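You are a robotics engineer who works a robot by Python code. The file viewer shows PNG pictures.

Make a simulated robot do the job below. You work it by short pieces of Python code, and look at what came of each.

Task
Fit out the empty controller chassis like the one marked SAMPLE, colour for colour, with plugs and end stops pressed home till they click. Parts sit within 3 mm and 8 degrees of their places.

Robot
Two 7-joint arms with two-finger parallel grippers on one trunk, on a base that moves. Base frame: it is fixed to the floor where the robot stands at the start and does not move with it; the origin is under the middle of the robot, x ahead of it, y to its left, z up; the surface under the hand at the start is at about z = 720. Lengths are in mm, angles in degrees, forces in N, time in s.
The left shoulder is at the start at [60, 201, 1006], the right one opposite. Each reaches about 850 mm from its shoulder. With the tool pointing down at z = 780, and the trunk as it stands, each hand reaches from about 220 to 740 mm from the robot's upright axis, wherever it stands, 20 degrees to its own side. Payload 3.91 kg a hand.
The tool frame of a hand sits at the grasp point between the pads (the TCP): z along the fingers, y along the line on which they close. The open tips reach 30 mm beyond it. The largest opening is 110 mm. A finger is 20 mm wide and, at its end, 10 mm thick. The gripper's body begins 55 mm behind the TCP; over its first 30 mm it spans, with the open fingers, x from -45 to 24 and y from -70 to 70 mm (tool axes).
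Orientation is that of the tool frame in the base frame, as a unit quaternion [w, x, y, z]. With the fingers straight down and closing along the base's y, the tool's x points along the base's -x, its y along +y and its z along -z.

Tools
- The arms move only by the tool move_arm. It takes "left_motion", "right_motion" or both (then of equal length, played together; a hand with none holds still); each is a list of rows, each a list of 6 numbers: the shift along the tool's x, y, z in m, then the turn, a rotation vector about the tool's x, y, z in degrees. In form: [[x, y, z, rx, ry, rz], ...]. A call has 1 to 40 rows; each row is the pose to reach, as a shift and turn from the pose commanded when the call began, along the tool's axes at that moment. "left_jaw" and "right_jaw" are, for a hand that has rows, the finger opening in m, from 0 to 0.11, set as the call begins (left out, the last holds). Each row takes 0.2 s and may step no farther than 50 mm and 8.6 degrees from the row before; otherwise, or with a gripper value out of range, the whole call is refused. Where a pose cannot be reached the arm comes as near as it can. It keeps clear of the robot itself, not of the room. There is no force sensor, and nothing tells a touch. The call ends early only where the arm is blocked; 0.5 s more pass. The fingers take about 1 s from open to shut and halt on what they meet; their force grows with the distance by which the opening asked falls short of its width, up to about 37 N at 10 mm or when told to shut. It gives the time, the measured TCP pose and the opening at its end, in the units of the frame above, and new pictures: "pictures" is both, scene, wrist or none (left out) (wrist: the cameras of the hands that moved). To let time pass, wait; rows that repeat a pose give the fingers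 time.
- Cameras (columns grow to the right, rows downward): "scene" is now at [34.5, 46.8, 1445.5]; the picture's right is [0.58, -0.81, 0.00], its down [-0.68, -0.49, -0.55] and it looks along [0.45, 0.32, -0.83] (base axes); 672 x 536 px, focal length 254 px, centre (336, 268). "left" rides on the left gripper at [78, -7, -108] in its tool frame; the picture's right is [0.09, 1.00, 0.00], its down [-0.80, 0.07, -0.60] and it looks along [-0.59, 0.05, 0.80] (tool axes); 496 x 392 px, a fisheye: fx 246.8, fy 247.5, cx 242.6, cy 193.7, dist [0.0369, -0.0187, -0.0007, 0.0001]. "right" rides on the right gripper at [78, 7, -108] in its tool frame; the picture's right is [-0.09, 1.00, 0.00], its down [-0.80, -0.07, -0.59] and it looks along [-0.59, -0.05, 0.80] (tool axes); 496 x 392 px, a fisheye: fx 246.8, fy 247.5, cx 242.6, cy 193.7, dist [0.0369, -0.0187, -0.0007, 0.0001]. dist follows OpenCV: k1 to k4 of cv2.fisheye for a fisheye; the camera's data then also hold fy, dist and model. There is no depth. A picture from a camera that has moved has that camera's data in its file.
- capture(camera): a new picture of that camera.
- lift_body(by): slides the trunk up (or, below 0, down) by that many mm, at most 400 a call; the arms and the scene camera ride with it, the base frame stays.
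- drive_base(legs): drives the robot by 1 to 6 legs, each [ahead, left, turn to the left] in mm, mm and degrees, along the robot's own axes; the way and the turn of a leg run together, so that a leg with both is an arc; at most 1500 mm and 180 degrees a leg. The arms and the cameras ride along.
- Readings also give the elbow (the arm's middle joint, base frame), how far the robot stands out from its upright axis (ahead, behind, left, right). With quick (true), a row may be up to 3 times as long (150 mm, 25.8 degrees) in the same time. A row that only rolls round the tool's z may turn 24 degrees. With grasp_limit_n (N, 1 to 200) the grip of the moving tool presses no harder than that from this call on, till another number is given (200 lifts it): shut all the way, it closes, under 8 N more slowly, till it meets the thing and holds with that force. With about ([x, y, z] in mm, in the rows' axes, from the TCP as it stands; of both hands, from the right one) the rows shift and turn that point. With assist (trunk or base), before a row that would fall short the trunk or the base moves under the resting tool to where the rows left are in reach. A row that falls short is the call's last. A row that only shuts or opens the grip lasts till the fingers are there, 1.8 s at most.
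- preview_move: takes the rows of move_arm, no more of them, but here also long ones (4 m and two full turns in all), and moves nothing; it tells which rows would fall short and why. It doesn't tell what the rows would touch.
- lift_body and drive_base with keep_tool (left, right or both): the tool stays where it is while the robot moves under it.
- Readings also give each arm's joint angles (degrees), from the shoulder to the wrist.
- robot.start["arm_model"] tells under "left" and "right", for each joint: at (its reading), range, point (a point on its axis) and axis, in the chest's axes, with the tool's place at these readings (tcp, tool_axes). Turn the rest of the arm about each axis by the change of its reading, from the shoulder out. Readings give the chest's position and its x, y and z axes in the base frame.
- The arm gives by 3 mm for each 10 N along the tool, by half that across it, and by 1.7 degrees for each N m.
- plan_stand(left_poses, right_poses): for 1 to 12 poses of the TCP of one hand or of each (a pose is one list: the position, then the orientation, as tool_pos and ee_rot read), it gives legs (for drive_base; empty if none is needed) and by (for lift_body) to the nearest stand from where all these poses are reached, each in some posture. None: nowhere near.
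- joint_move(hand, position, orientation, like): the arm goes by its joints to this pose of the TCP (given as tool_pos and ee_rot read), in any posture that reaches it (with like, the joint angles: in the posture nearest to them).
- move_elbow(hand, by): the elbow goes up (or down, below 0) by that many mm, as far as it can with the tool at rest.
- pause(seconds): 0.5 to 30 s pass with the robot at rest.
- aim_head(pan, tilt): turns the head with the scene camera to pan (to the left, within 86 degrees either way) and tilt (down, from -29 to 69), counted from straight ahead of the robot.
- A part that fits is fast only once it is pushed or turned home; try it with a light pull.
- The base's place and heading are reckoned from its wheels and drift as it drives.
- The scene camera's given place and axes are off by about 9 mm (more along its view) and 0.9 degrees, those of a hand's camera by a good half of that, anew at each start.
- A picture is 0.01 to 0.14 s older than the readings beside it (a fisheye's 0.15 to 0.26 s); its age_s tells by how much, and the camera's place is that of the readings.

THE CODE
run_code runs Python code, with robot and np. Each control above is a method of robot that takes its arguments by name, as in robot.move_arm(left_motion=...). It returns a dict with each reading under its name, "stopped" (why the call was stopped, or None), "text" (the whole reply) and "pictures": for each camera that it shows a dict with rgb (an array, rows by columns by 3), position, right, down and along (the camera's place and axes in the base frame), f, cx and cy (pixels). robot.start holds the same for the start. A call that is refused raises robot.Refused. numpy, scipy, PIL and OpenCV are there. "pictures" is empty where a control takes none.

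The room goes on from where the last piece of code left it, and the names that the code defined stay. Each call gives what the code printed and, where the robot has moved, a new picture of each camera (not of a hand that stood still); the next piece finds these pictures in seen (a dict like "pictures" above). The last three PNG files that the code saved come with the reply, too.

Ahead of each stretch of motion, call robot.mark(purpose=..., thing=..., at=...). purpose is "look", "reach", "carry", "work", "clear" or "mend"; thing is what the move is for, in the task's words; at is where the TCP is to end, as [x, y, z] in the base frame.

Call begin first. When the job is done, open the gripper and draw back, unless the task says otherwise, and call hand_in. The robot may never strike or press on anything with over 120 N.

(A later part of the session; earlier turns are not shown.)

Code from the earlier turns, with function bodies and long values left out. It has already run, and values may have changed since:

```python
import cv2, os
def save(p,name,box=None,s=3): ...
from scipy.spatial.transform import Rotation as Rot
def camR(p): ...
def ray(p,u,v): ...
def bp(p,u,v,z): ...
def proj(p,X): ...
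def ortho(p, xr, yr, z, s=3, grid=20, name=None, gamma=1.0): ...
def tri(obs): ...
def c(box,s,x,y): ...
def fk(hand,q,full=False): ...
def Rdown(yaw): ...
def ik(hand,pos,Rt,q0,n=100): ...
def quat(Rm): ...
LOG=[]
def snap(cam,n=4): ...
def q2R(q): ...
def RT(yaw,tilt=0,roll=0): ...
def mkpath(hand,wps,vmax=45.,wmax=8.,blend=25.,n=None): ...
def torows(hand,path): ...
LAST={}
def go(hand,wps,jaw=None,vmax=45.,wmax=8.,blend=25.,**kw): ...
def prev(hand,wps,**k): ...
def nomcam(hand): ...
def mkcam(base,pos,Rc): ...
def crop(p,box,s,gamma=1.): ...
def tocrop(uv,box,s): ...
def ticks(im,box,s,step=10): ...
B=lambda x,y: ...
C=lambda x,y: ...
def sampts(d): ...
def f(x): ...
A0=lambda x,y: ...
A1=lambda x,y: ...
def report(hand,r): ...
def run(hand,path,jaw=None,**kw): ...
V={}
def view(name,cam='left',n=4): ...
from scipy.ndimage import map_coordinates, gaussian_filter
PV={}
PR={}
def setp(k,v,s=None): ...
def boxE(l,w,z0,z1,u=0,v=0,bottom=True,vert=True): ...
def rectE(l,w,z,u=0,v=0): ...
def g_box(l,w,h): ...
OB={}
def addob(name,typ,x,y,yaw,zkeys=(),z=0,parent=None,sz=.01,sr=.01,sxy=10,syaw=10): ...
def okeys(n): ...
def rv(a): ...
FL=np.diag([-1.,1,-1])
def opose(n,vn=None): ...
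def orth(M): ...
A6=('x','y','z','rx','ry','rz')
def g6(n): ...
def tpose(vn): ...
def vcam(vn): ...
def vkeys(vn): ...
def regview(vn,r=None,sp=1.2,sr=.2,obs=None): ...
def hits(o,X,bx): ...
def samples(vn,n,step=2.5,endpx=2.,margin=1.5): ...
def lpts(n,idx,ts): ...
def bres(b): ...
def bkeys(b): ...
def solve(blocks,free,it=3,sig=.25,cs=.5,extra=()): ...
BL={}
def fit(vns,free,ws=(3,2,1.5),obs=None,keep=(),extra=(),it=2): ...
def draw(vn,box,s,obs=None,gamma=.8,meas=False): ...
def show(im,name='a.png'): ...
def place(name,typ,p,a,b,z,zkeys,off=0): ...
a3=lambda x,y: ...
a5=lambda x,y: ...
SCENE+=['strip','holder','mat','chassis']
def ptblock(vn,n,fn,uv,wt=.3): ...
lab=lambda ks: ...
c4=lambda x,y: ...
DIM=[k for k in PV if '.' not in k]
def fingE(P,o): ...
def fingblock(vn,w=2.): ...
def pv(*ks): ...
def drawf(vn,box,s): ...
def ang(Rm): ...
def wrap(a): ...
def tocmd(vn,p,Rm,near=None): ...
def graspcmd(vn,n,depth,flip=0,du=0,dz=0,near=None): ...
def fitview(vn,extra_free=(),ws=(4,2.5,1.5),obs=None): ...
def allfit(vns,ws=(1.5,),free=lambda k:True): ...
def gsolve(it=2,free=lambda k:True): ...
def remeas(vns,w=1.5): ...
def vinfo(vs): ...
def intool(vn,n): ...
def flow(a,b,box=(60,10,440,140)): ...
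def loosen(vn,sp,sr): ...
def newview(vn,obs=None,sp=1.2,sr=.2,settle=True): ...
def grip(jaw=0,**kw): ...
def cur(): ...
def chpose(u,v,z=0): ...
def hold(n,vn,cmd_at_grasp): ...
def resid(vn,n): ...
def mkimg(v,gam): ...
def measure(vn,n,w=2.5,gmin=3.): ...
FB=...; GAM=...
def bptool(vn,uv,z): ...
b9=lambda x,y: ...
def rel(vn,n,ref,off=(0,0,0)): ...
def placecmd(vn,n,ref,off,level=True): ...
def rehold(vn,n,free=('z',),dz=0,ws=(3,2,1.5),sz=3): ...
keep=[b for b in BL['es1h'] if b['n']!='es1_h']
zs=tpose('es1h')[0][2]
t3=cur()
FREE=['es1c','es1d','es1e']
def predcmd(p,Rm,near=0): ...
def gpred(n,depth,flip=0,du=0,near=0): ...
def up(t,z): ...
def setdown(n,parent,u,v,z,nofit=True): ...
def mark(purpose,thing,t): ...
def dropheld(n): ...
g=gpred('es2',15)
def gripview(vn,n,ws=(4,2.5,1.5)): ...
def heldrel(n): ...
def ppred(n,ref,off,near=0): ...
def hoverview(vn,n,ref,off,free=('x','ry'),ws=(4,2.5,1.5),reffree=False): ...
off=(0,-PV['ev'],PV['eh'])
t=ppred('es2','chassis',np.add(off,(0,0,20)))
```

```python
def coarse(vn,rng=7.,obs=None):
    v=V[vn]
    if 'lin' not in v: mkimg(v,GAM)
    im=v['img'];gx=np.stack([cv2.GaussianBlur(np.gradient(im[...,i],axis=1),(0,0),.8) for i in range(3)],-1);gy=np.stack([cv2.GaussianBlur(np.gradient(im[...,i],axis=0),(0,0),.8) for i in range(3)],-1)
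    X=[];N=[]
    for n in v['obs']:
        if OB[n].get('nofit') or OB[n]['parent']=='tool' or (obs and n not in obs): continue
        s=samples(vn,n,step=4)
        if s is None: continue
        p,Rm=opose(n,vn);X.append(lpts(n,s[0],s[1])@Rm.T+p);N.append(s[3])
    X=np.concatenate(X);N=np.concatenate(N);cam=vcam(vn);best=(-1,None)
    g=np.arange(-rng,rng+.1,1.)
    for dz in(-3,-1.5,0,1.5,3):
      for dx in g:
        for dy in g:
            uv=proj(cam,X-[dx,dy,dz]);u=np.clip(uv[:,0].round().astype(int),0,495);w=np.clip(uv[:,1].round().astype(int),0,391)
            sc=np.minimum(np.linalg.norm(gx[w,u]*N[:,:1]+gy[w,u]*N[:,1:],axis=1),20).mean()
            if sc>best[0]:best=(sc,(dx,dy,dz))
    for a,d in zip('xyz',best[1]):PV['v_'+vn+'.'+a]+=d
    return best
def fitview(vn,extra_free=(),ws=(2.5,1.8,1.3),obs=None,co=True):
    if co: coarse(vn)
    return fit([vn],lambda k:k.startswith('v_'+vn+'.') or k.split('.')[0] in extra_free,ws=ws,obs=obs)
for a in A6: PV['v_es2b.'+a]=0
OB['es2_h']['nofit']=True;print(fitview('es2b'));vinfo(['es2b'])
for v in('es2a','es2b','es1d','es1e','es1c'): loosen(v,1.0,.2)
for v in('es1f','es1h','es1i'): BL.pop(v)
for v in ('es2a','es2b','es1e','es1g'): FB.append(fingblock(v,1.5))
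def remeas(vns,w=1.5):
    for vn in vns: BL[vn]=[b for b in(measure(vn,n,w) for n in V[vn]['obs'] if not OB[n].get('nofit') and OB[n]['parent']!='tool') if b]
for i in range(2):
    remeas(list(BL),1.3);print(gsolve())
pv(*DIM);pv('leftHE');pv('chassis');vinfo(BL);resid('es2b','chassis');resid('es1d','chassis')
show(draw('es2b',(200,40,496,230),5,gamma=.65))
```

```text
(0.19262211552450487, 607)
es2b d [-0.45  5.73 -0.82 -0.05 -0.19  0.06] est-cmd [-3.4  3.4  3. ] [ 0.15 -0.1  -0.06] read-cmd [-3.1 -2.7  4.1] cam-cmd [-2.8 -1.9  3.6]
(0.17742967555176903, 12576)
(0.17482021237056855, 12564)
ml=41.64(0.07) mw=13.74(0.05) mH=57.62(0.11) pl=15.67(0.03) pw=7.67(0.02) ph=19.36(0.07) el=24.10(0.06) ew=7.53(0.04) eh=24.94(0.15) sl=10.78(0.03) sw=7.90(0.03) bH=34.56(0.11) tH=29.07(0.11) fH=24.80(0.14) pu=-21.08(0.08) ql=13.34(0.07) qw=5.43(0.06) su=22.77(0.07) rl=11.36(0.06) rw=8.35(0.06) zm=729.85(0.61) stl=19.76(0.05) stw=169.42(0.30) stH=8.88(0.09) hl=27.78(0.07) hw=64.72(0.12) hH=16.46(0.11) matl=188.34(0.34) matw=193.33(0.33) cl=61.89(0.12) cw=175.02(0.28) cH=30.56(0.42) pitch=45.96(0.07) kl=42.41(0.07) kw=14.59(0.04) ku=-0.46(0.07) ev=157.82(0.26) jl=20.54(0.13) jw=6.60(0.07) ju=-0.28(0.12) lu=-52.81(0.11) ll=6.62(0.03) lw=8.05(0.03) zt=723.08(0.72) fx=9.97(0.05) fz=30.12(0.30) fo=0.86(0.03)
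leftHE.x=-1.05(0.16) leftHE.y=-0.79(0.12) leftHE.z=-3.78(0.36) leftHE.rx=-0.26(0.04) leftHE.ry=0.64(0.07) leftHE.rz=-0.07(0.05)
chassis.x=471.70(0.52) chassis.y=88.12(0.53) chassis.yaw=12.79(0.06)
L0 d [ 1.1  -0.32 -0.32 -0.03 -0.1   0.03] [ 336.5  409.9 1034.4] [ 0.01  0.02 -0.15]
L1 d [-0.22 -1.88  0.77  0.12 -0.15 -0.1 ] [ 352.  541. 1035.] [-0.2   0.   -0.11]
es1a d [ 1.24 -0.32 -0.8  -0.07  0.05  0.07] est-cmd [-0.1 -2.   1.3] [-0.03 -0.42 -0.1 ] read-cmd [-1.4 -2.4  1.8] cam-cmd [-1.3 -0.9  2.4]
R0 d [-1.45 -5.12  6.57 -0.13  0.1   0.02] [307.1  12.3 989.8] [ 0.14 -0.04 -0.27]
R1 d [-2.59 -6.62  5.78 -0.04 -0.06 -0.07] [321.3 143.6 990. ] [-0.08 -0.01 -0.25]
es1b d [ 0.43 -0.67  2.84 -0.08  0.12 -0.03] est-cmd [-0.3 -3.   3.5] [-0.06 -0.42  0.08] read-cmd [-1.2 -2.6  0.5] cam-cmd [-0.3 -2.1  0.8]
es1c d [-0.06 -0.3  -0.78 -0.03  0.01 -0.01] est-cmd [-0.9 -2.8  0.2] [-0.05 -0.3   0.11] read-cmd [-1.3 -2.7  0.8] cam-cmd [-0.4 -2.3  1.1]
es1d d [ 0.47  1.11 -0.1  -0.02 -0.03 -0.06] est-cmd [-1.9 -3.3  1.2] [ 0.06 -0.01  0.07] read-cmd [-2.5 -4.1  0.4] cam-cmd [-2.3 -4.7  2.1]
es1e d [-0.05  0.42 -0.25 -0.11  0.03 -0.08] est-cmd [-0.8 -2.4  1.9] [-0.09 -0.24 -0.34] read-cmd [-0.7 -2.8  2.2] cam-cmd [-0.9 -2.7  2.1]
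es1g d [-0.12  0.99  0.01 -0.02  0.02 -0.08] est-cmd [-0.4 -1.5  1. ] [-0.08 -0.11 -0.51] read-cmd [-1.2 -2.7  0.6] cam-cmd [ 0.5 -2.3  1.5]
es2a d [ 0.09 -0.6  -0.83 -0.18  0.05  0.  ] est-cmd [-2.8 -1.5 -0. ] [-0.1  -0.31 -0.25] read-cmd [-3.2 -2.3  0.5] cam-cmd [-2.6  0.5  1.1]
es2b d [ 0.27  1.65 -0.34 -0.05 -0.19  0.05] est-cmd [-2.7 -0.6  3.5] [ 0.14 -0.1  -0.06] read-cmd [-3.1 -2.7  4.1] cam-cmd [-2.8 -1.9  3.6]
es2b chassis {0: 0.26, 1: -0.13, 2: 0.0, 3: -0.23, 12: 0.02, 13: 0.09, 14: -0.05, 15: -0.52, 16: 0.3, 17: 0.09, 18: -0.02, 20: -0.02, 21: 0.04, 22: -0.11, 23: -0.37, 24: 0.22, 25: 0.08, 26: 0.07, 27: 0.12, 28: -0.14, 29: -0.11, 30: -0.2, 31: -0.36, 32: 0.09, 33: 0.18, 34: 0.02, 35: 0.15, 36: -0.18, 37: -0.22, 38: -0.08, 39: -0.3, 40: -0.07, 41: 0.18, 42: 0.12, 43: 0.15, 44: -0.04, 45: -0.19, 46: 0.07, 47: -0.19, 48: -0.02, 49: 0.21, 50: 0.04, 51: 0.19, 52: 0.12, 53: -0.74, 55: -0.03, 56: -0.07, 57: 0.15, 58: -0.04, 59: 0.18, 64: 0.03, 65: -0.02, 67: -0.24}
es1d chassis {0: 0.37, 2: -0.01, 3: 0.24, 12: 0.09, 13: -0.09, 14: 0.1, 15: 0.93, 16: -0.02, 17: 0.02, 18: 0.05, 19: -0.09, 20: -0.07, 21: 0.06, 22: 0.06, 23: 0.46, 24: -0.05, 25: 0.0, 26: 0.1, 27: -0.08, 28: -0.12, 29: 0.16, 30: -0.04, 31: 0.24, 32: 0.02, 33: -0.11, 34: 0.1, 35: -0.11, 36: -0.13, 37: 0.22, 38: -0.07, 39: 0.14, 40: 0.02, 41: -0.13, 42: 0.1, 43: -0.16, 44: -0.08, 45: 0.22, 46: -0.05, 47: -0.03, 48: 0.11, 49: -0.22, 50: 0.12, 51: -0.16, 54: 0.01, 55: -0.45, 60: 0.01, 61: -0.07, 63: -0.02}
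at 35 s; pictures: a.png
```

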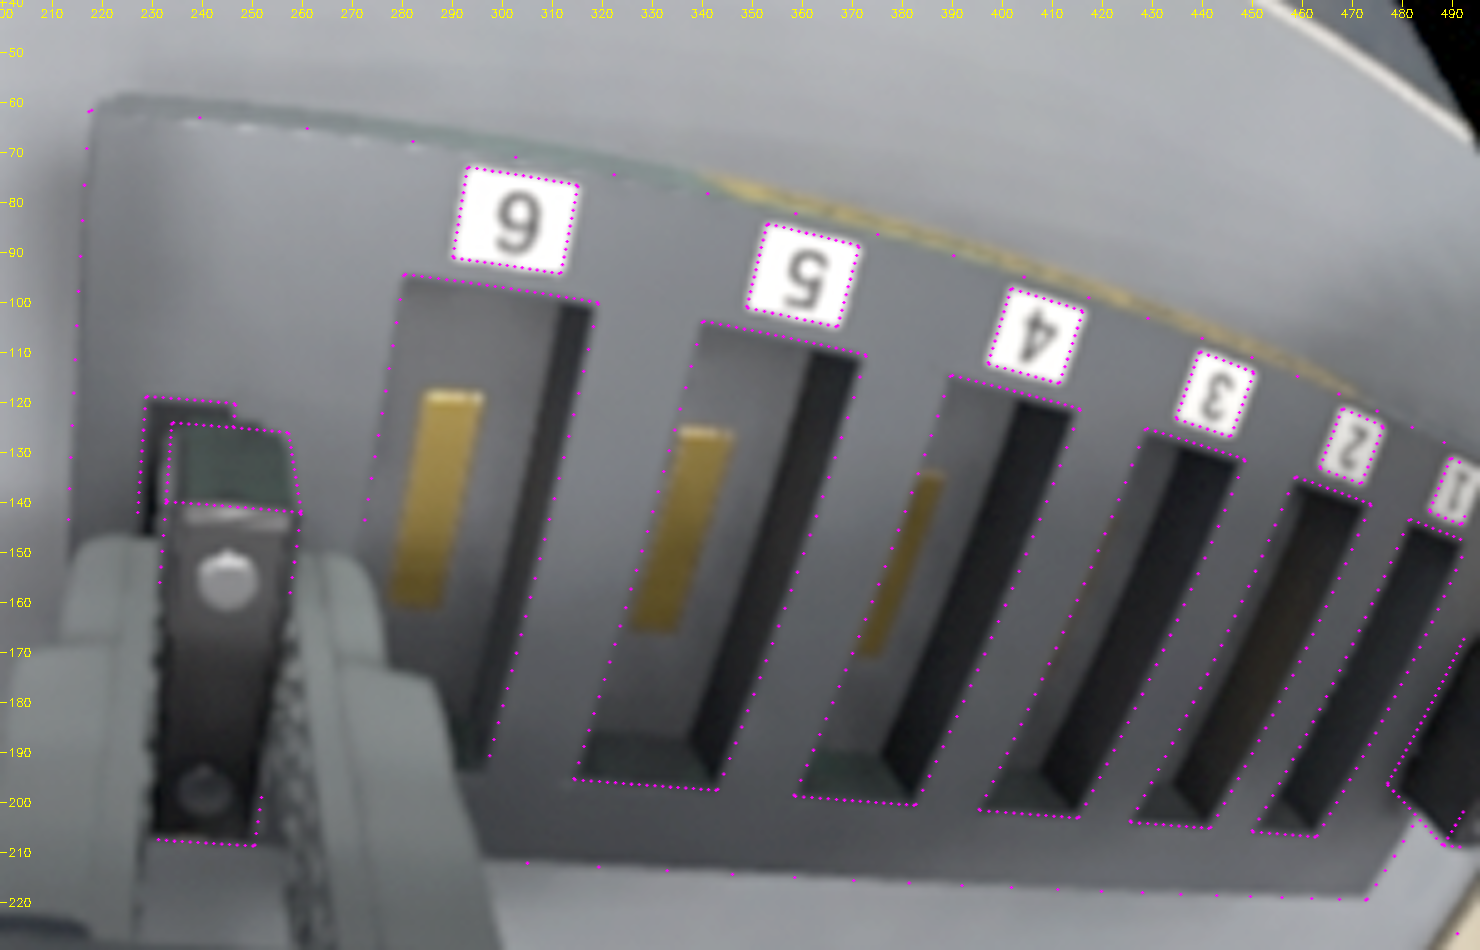

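```python
def refit_held(n,gv,hv):
    h=n+'_h';q,_=intool(gv,n);PV[h+'.z']=q[2];OB[h]['nofit']=False
    k=BL[hv];fit([hv],lambda k:k in[h+'.x',h+'.ry'],ws=(2,1.3),obs=[h]);resid(hv,h);BL[hv]=k;pv(h)
refit_held('es2','es2a','es2b')
off=(PV['ju'],-PV['ev'],PV['eh']);print(rel('es2b','es2_h','chassis',off))
t1=placecmd('es2b','es2_h','chassis',np.add(off,(0,0,7)));print((t1-cur()).round(2))
r=run('left',np.array([t1+[0,0,14,0,0,0],t1+[0,0,10,0,0,0],t1+[0,0,4,0,0,0],t1]))
def check(vn,n,ref,off,free=('x',),co=True):
    newview(vn,sp=3);h=n+'_h';OB[h]['nofit']=True
    o=fitview(vn,co=co);OB[h]['nofit']=False;k=BL[vn]
    if 'z' in free: PR[h+'.z']=(PV[h+'.z'],3)
    fit([vn],lambda k:k in[h+'.'+a for a in free],ws=(2.5,1.5),obs=[h]);resid(vn,h);BL[vn]=k
    print(o);vinfo([vn]);pv(h);e=rel(vn,h,ref,off);print('REL',e);return e
check('es2c','es2','chassis',off)
show(draw('es2c',(200,40,400,230),5,gamma=.65))
```

```text
es2b es2_h {0: -0.04, 1: -0.79, 2: -0.05, 3: 0.06, 4: 0.54, 8: -1.03, 9: -0.47}
es2_h.x=2.18(0.09) es2_h.y=-0.20(0.07) es2_h.z=-15.14(0.05) es2_h.yaw=-0.10(0.19) es2_h.rx=-0.03(0.26) es2_h.ry=0.58(0.31)
(array([-0.64,  4.97, 22.4 ]), array([0.07, 0.34, 0.11]))
[  1.64  -4.71 -15.42  -0.11   0.34  -0.07]
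left cmd [506.7 -65.5 797.2] [12.8  0.7  0.1] meas-cmd [-4.  -1.5  2.3] [-0.07  0.2   0.22] open 14.7 q [-42, 79, 0, 52, -17, 64, 64] chest z 1004.9 t 36.1 
es2c es2_h {0: -0.18, 1: -0.5, 2: -0.01, 3: 0.05, 4: 0.04, 8: 0.81, 9: 0.11}
(0.17325321600920585, 575)
es2c d [ 0.79  0.37  0.39 -0.03 -0.1   0.03] est-cmd [-2.2 -0.9  2.8] [ 0.26 -0.12 -0.06] read-cmd [-3.9 -1.4  2.2] cam-cmd [-2.  -1.2  2.7]
es2_h.x=2.16(0.08) es2_h.y=-0.20(0.07) es2_h.z=-15.14(0.05) es2_h.yaw=-0.10(0.19) es2_h.rx=-0.03(0.26) es2_h.ry=0.58(0.31)
REL (array([ 0.43, -0.36,  6.31]), array([-0.  ,  0.02,  0.12]))
at 37 s; pictures: scene, left, a.png
```

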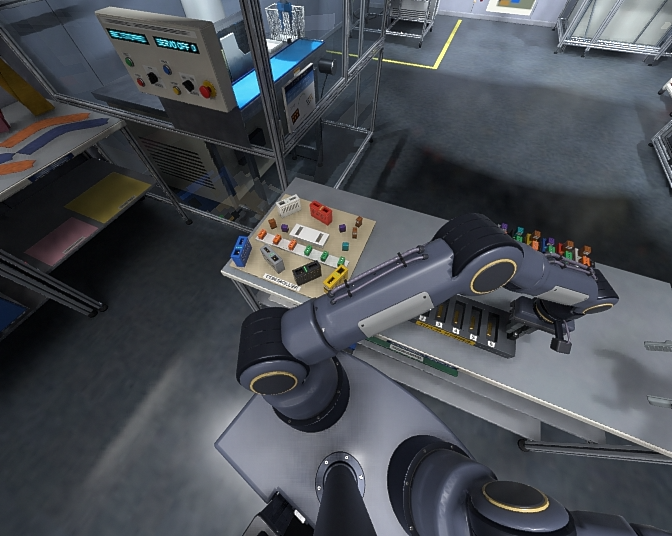

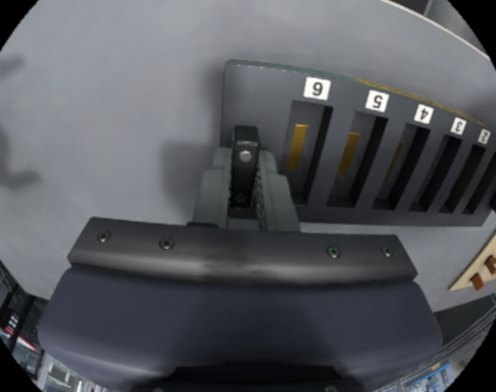

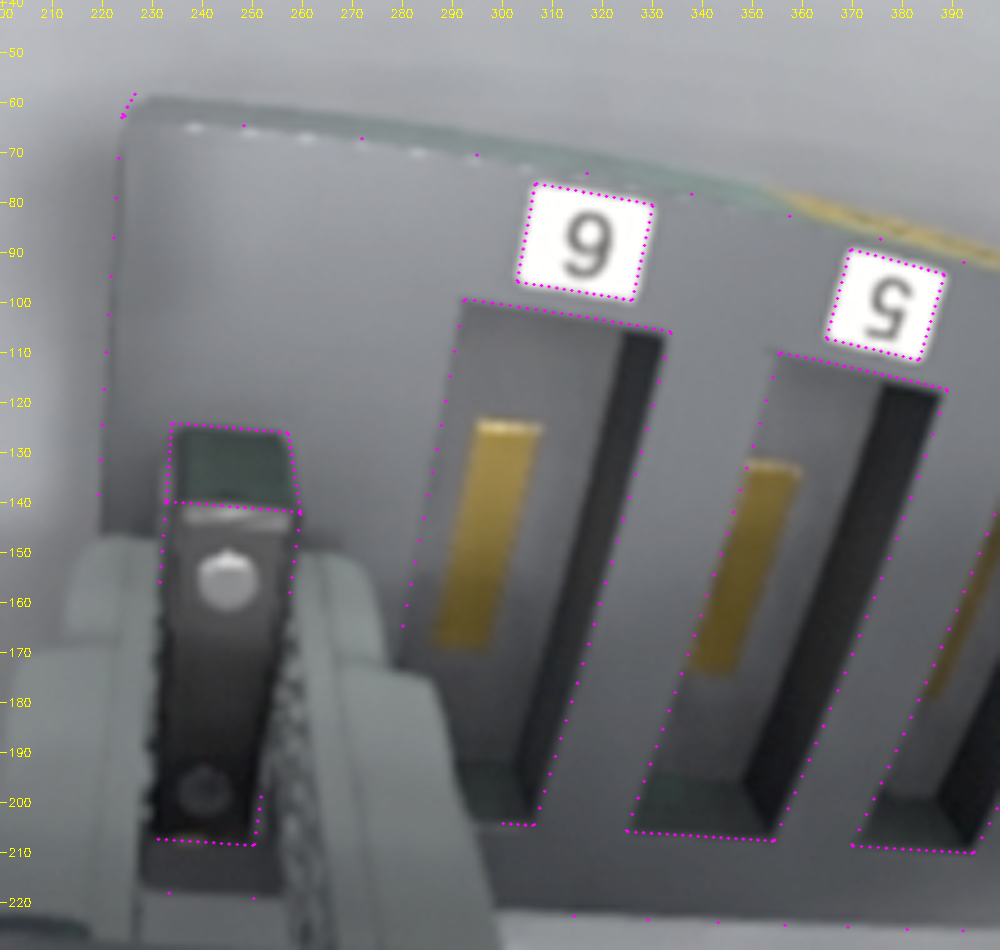

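```python
def press(vn,n,ref,off,over,thing):
    t=placecmd(vn,n+'_h',ref,off);t[3:]=cur()[3:];t[:2]=cur()[:2]+.6*(t[:2]-cur()[:2]);mark('work',thing,t)
    z0=cur()[2];z1=t[2]-over;m=max(3,int(np.ceil((z0-z1)/5.5))+1)
    s=np.minimum(1,(m-np.arange(m))/2.);s=np.cumsum(s)/s.sum()
    return run('left',np.array([up(t,z0+(z1-z0)*a) for a in s]))
def pull(vn,vfree,amt=2.5):
    dz=tpose(vfree)[0][2]-V[vfree]['cmd'][2]
    t=up(cur(),tpose(vn)[0][2]-dz+amt)
    return run('left',np.array([t-[0,0,3,0,0,0],t]))
FREE.append('es2c')
press('es2c','es2','chassis',off,11.5,'second end stop')
check('es2d','es2','chassis',off,free=('z',))
pull('es2d','es2c',3.3)
check('es2e','es2','chassis',off,free=('z',))
show(np.hstack([draw(v,(200,105,290,220),8,gamma=.6) for v in('es2d','es2e')]))
```

```text
left cmd [506.4 -65.4 779.4] [12.8  0.7  0.1] meas-cmd [-2.8 -1.3 13. ] [-0.08  0.31  0.1 ] open 14.7 q [-41, 80, 0, 51, -17, 63, 64] chest z 1005.7 t 38.1 
es2d es2_h {0: -0.14, 1: -0.81, 2: 0.98, 3: 0.14, 4: 0.07, 8: 0.66, 9: -0.6}
(0.19484672124789526, 558)
es2d d [ 0.74  0.25  0.47 -0.05 -0.15  0.08] est-cmd [-2.1 -1.  14.7] [ 0.21 -0.18 -0.09] read-cmd [-2.8 -1.3 13. ] cam-cmd [-2.9 -1.1 15.4]
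es2_h.x=2.16(0.08) es2_h.y=-0.20(0.07) es2_h.z=-15.16(0.20) es2_h.yaw=-0.10(0.19) es2_h.rx=-0.03(0.26) es2_h.ry=0.58(0.31)
REL (array([ 0.18, -0.22,  0.3 ]), array([-0.03,  0.08,  0.08]))
left cmd [506.4 -65.4 794.5] [12.8  0.7  0.1] meas-cmd [-2.8 -1.3 -2.1] [-0.08  0.31  0.1 ] open 14.7 q [-41, 79, 0, 52, -17, 63, 64] chest z 1004.2 t 39.3 
es2e es2_h {0: -0.11, 1: -0.75, 2: 1.1, 3: -0.77, 4: 0.09, 8: 0.56, 9: -0.01}
(0.18353584711836093, 557)
es2e d [ 0.78  0.3   0.44 -0.03 -0.13  0.07] est-cmd [-2.1 -0.9 -0.4] [ 0.2  -0.21 -0.04] read-cmd [-2.8 -1.3 -2.1] cam-cmd [-2.9 -1.2  0.3]
es2_h.x=2.16(0.08) es2_h.y=-0.20(0.07) es2_h.z=-15.15(0.20) es2_h.yaw=-0.10(0.19) es2_h.rx=-0.03(0.26) es2_h.ry=0.58(0.31)
REL (array([ 0.23, -0.21,  0.31]), array([0.02, 0.11, 0.07]))
at 40 s; pictures: scene, left, a.png
```

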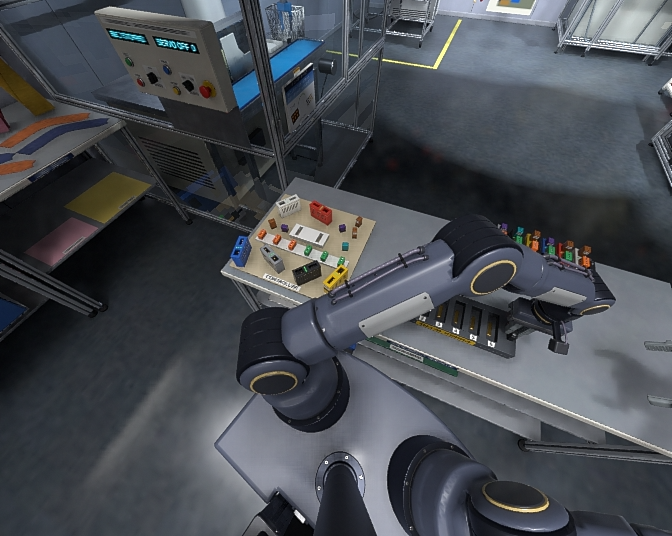

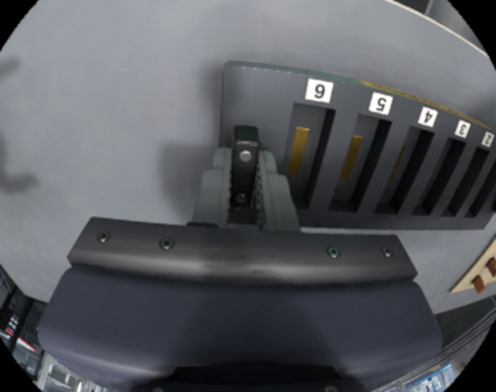

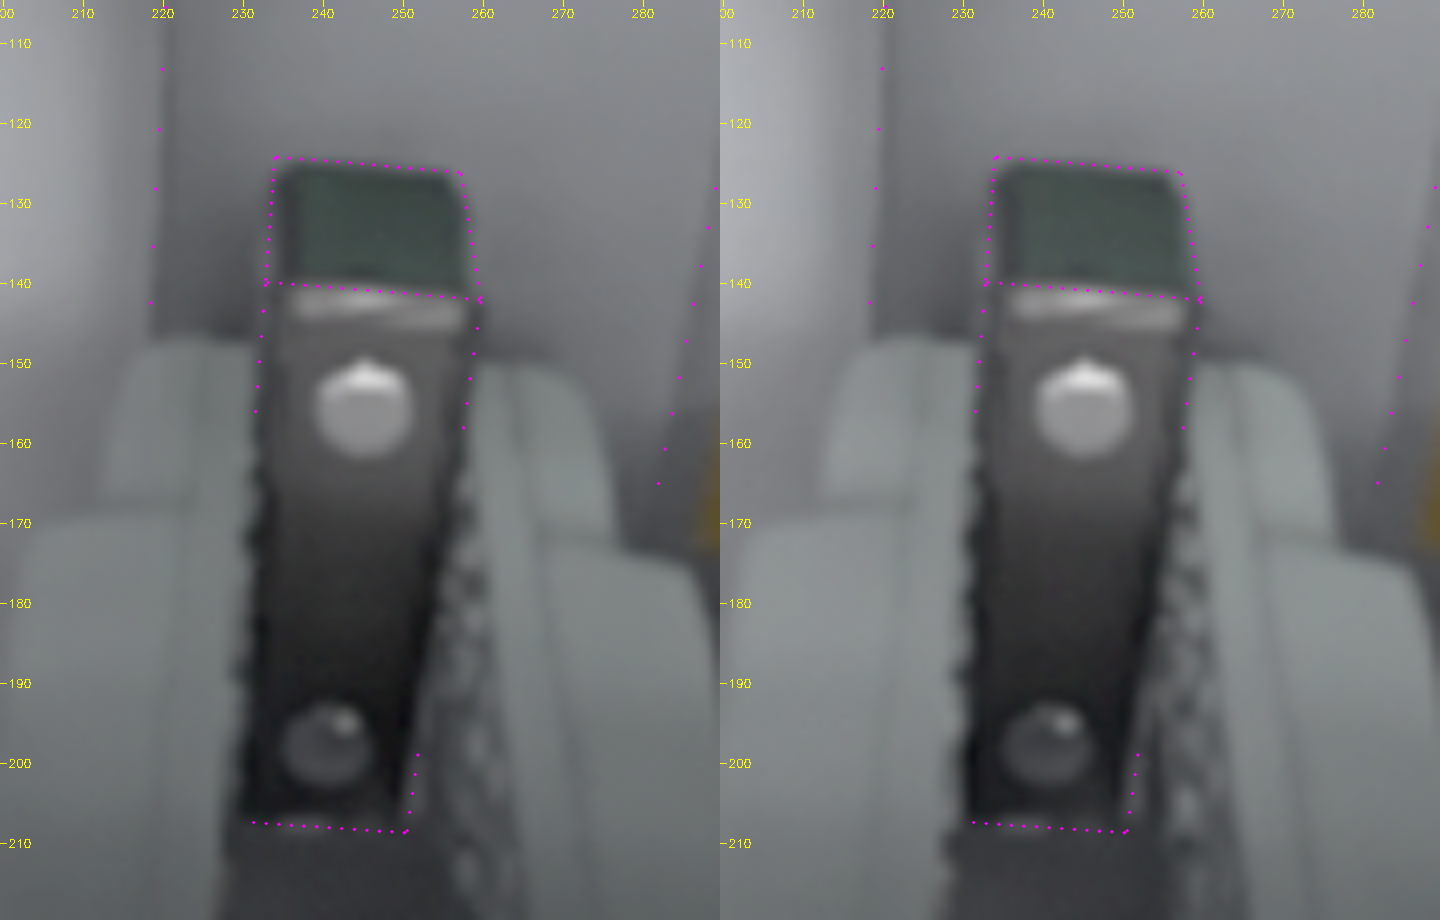

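```python
run('left',np.array([cur()+[0,0,3,0,0,0]]))
e=check('es2f','es2','chassis',off,free=('z',))
```

```text
left cmd [506.4 -65.4 797.5] [12.8  0.7  0.1] meas-cmd [-2.  -0.6  1.3] [-0.19  0.19  0.1 ] open 14.7 q [-42, 79, 0, 52, -17, 63, 64] chest z 1004.6 t 40.4 
es2f es2_h {0: -0.17, 1: -0.74, 2: 0.89, 3: -0.51, 4: 0.03, 8: 1.0, 9: -0.49}
(0.1759314623817529, 572)
es2f d [ 0.62  0.27  0.37 -0.05 -0.16  0.09] est-cmd [-1.8 -1.   2.3] [ 0.24 -0.12 -0.21] read-cmd [-2.  -0.6  1.3] cam-cmd [-2.9 -2.   2.5]
es2_h.x=2.16(0.08) es2_h.y=-0.20(0.07) es2_h.z=-15.22(0.19) es2_h.yaw=-0.10(0.19) es2_h.rx=-0.03(0.26) es2_h.ry=0.58(0.31)
REL (array([ 0.47, -0.38,  5.98]), array([-0.15,  0.02,  0.1 ]))
at 41 s; pictures: scene, left
```

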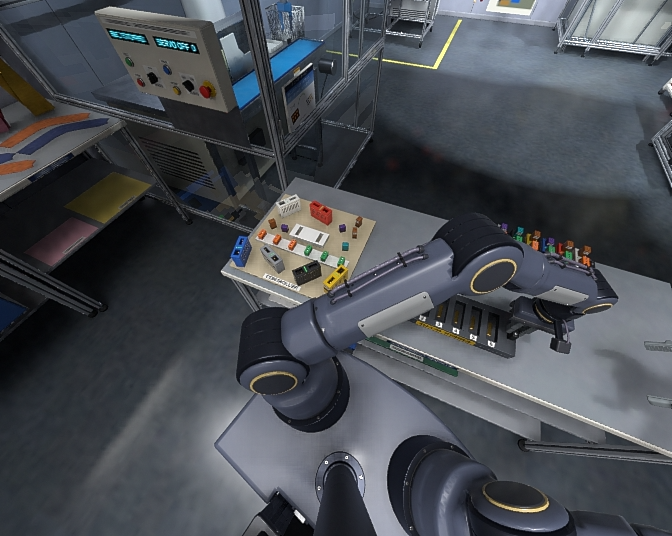

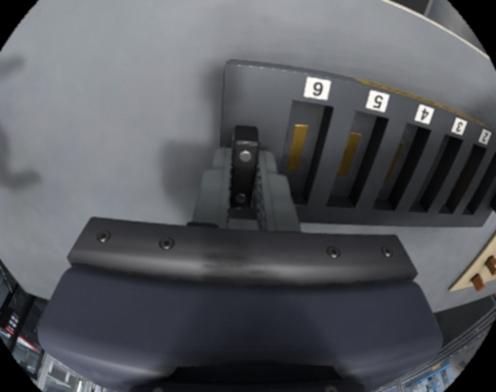

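```python
t=cur();mark('work','second end stop',up(t,791))
zs=[804,809,810,805,798,791,785,781,779]
r=run('left',np.array([up(t,z) for z in zs]))
e=check('es2g','es2','chassis',off,free=('z',))
pull('es2g','es2f',2.3)
e=check('es2h','es2','chassis',off,free=('z',))
```

```text
left cmd [506.4 -65.4 779. ] [12.8  0.7  0.1] meas-cmd [-7.2 -3.1 17.6] [-0.02 -0.26 -0.01] open 14.8 q [-42, 79, -1, 52, -17, 63, 64] chest z 1005.5 t 43.2 
es2g es2_h {0: 0.17, 1: -1.13, 3: 1.49, 4: 0.07, 8: 1.51, 9: -0.49}
(0.19173103321806004, 563)
es2g d [-0.39  0.65 -0.72 -0.02 -0.28  0.19] est-cmd [-6.8 -2.6 17.3] [ 0.06  0.53 -0.04] read-cmd [-6.9 -3.  17.6] cam-cmd [-6.  -3.4 18.4]
es2_h.x=2.16(0.08) es2_h.y=-0.20(0.07) es2_h.z=-14.79(0.75) es2_h.yaw=-0.10(0.19) es2_h.rx=-0.03(0.26) es2_h.ry=0.58(0.31)
REL (array([-4.61, -0.75,  2.95]), array([ 0.02, -0.63, -0.08]))
left cmd [506.4 -65.4 796.3] [12.8  0.7  0.1] meas-cmd [-0.9 -2.2  2.9] [-0.19  0.19  0.1 ] open 14.7 q [-41, 79, 0, 52, -16, 63, 63] chest z 1004.7 t 44.4 
es2h es2_h {0: -0.41, 1: 0.28, 3: 1.53, 4: 0.03, 8: 1.5, 9: 1.43}
(0.17303753826810747, 571)
es2h d [-0.13  0.93 -0.16 -0.01 -0.09  0.04] est-cmd [-0.4 -0.5  2.9] [ 0.1  -0.07 -0.33] read-cmd [-0.7 -2.1  3. ] cam-cmd [ 0.1 -0.7  3.2]
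es2_h.x=2.16(0.08) es2_h.y=-0.20(0.07) es2_h.z=-16.21(0.35) es2_h.yaw=-0.10(0.19) es2_h.rx=-0.03(0.26) es2_h.ry=0.58(0.31)
REL (array([ 1.98, -0.18,  4.46]), array([-0.27, -0.03, -0.04]))
at 45 s; pictures: scene
```

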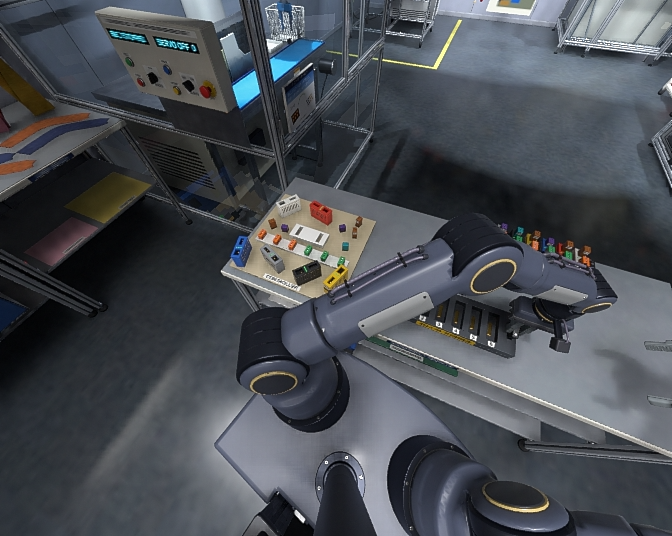

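```python
show(np.hstack([draw(v,(205,105,285,225),6,gamma=.6) for v in('es2f','es2g','es2h')]))
show(np.hstack([crop(V[v],(205,105,285,225),6,gamma=.6) for v in('es2f','es2g','es2h')]),'b.png')
pR=snap('right');show(np.hstack([crop(V['R_park'],(180,100,310,230),5,.7),crop(pR,(180,100,310,230),5,.7)]),'c.png')
```

```text
at 45 s; pictures: a.png, b.png, c.png
```

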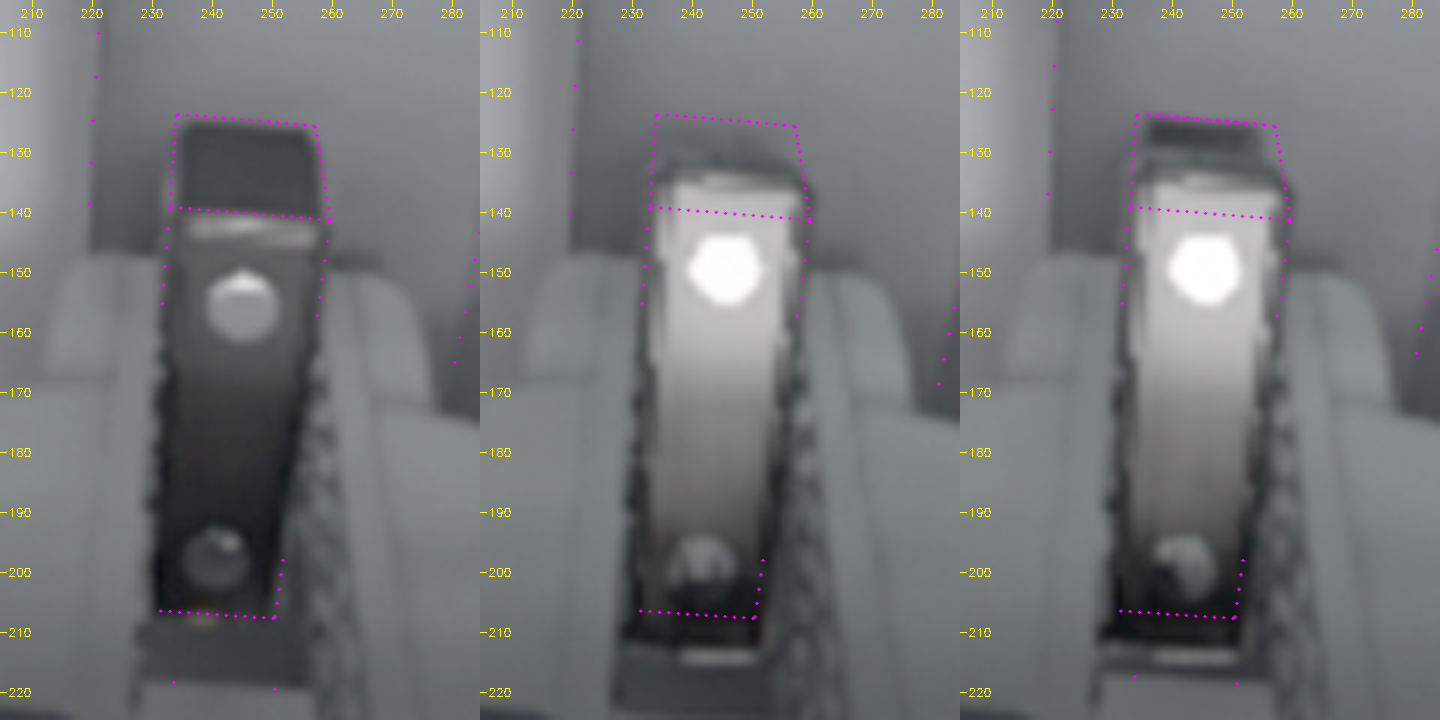

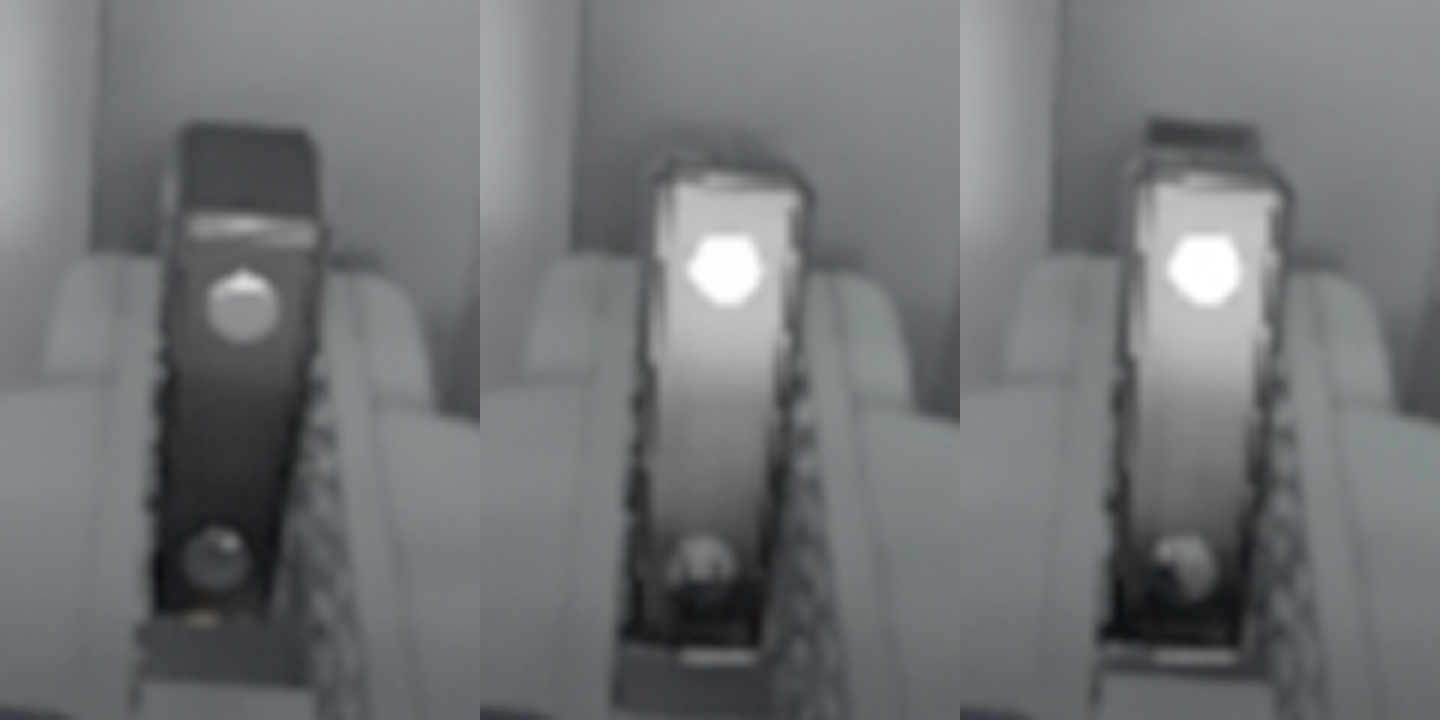

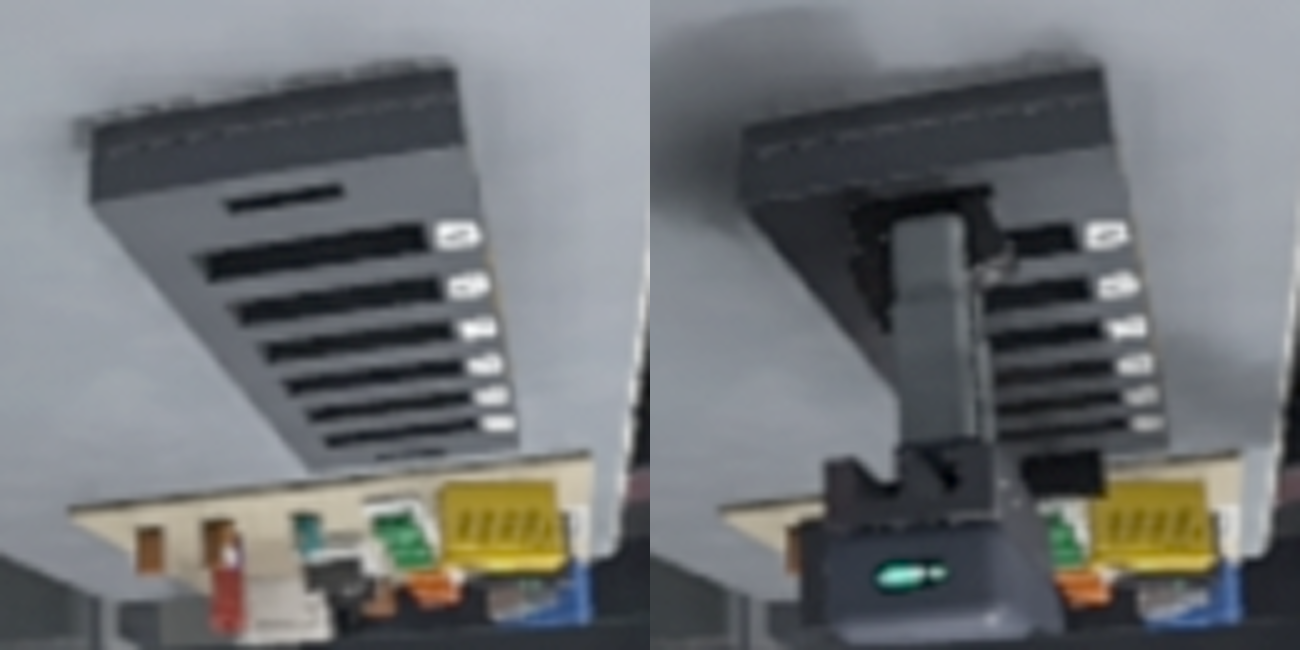

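```python
V['R_park']['obs']=['chassis','mat','yellow','red'];loosen('R_park',6,.5)
coarse('R_park',12,['chassis']);print(fit(['R_park'],lambda k:k.startswith('v_R_park.'),ws=(3,2,1.5)));vinfo(['R_park']);BL.pop('R_park')
def rview(vn):
    p=snap('right',6);V[vn]=dict(V['R_park']);V[vn]['rgb']=p['rgb'];mkimg(V[vn],GAM)
    for a in A6: setp('v_'+vn+'.'+a,PV['v_R_park.'+a],.3 if len(a)==1 else .05)
    V[vn]['obs']=['chassis'];print(fit([vn],lambda k:k.startswith('v_'+vn+'.'),ws=(1.5,1.2)));BL.pop(vn)
rview('Rb')
# left view: screws and edges
f6=lambda x,y,k:c((205,105),6,x-480*k,y)
h='es2_h'
scr=lambda P:np.array([[-14.9,0,.8],[14.9,0,.8]])
PV[h+'.ry']=-20;PV[h+'.x']=-2;PV[h+'.z']=-13
PR[h+'.ry']=(-20,10);PR[h+'.x']=(-1,5);PR[h+'.z']=(-14,5)
pb=ptblock('es2h',h,scr,[f6(1205,270,2),f6(1183,566,2)],.7)
solve([pb],lambda k:k in(h+'.x',h+'.z',h+'.ry'),5);pv(h);print(bres(pb))
def mirror(n,vn):
    p,Rm=opose(n,vn);e=Rot.from_matrix(Rm).as_euler('ZYX',degrees=True);addob('tmp',OB[n]['type'],p[0],p[1],e[0],z=p[2]);PV['tmp.ry']=e[1];PV['tmp.rx']=e[2]
mirror(h,'es2h')
show(np.hstack([draw('Rb',(205,125,270,175),12,['tmp','chassis'],gamma=.5),crop(V['Rb'],(205,125,270,175),12,.5)]),'a.png')
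show(draw('es2h',(205,105,285,225),8,gamma=.6),'b.png')
```

```text
(0.1720939774606674, 449)
R_park d [ 8.65 -2.83  0.81  0.16 -0.1   0.18] est-cmd [ 5.9 -6.2  1.1] [-0.05  0.15  0.06] read-cmd [-3.5 -3.5 -1.1] cam-cmd [-2.  -3.2  1.7]
(0.23765663823772265, 271)
es2_h.x=-2.81(1.09) es2_h.y=-0.20(0.07) es2_h.z=-10.13(1.85) es2_h.yaw=-0.10(0.19) es2_h.rx=-0.03(0.26) es2_h.ry=-14.79(3.29)
[ 0.07712877 -0.08724382 -0.72992473  0.04564308]
at 45 s; pictures: a.png, b.png
```

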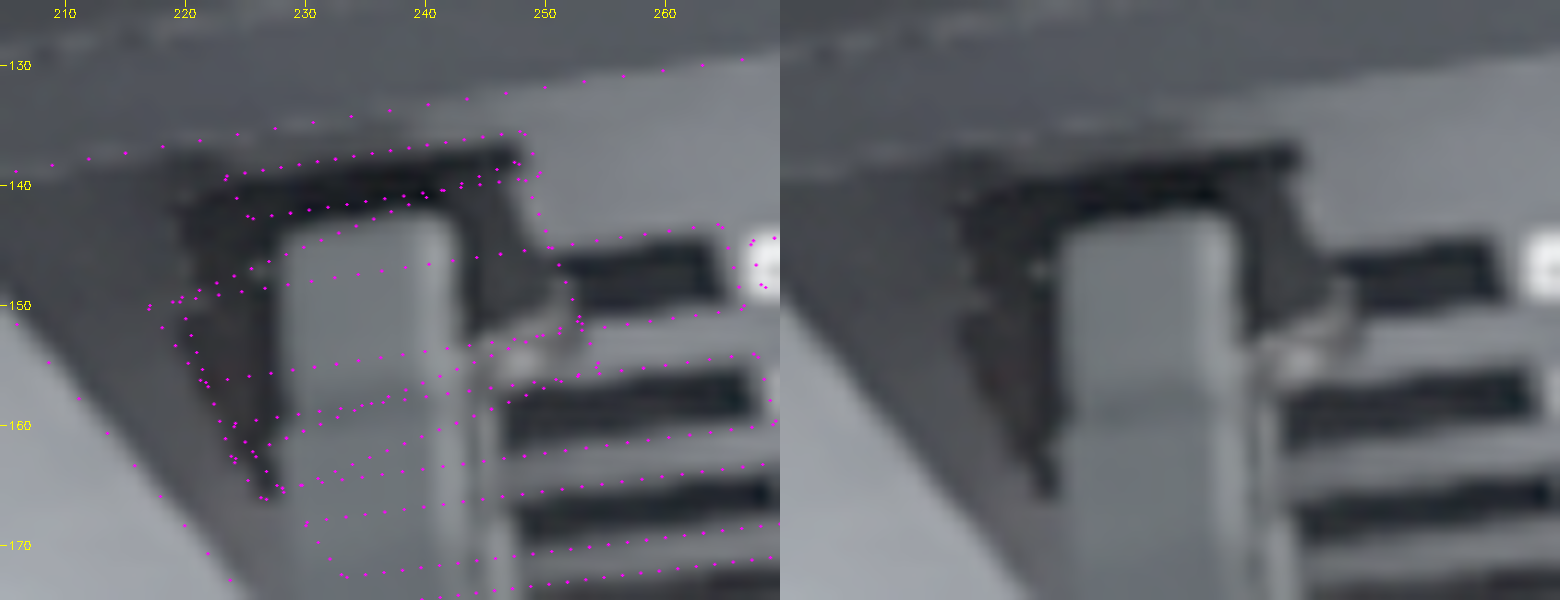

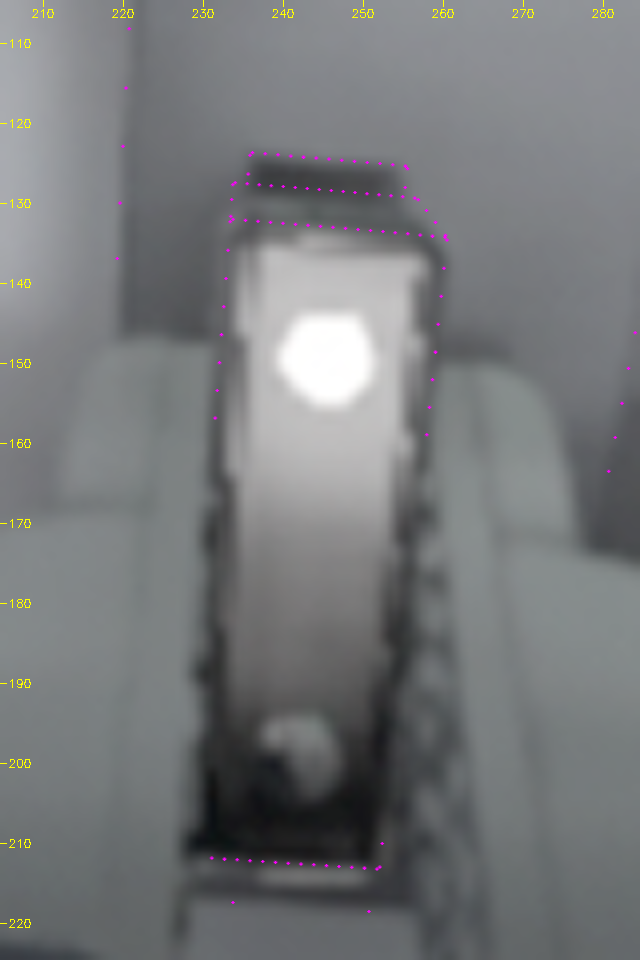

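```python
for v in('es2f','es2g','es2h'):
    g_=V[v]['rgb'].astype(float).mean(2)
    pr_=np.mean([map_coordinates(g_,[np.arange(120,146,.5)+(x-245)*.085,np.full(52,x)],order=3) for x in range(239,252)],0)
    print(v,dict(zip(np.arange(120,146,1).tolist(),pr_[::2].round().astype(int).tolist())))
for ry in(-15,-17,-19,-21):
    PV[h+'.ry']=ry;solve([pb],lambda k:k in(h+'.x',h+'.z'),4)
    p,Rm=opose(h,'es2h');cam=vcam('es2h')
    print(ry,round(PV[h+'.x'],2),round(PV[h+'.z'],2),proj(cam,np.array([[-24.1,0,-24.9],[-24.1,0,0],[24.1,0,0]])@Rm.T+p)[:,1].round(2))
    mirror(h,'es2h');p,Rm=opose('tmp');print('   R',proj(vcam('Rb'),np.array([[-24.1,-7.5,-24.9],[-24.1,-7.5,0],[-24.1,7.5,0],[24.1,7.5,0],[24.1,-7.5,0],[24.1,-7.5,-24.9]])@Rm.T+p).round(1).tolist())
show(np.hstack([ticks(crop(V[v],(225,115,270,165),15,gamma=.6),(225,115,270,165),15,5) for v in('es2g','es2h')]),'b.png')
im=crop(V['Rb'],(210,128,262,172),22,1);im=np.clip(im.astype(float)*2.6,0,255).astype(np.uint8);show(ticks(im,(210,128,262,172),22,5),'a.png')
```

```text
es2f {120: 82, 121: 80, 122: 79, 123: 78, 124: 73, 125: 57, 126: 38, 127: 29, 128: 29, 129: 30, 130: 31, 131: 31, 132: 31, 133: 31, 134: 32, 135: 32, 136: 32, 137: 32, 138: 30, 139: 32, 140: 50, 141: 84, 142: 103, 143: 91, 144: 74, 145: 61}
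es2g {120: 83, 121: 82, 122: 80, 123: 78, 124: 75, 125: 70, 126: 64, 127: 60, 128: 57, 129: 54, 130: 52, 131: 49, 132: 47, 133: 59, 134: 82, 135: 98, 136: 114, 137: 141, 138: 152, 139: 154, 140: 157, 141: 159, 142: 159, 143: 166, 144: 192, 145: 216}
es2h {120: 85, 121: 84, 122: 83, 123: 82, 124: 72, 125: 51, 126: 34, 127: 29, 128: 29, 129: 36, 130: 47, 131: 52, 132: 49, 133: 61, 134: 84, 135: 100, 136: 116, 137: 142, 138: 154, 139: 157, 140: 159, 141: 161, 142: 161, 143: 168, 144: 194, 145: 219}
-15 -2.76 -10.23 [128.42 132.99 212.37]
   R [[247.6, 137.9], [252.8, 151.1], [254.4, 154.9], [226.4, 166.2], [223.9, 162.8], [219.4, 149.4]]
-17 -2.26 -11.09 [129.85 133.09 212.65]
   R [[246.5, 137.2], [252.3, 150.2], [253.9, 154.0], [226.3, 166.2], [223.7, 162.8], [218.7, 149.7]]
-19 -1.83 -11.84 [131.27 133.19 212.91]
   R [[245.5, 136.7], [251.8, 149.3], [253.4, 153.2], [226.2, 166.2], [223.6, 162.9], [218.1, 149.9]]
-21 -1.47 -12.48 [132.67 133.31 213.15]
   R [[244.6, 136.2], [251.3, 148.6], [252.9, 152.4], [226.1, 166.3], [223.5, 163.0], [217.6, 150.3]]
at 45 s; pictures: b.png, a.png
```

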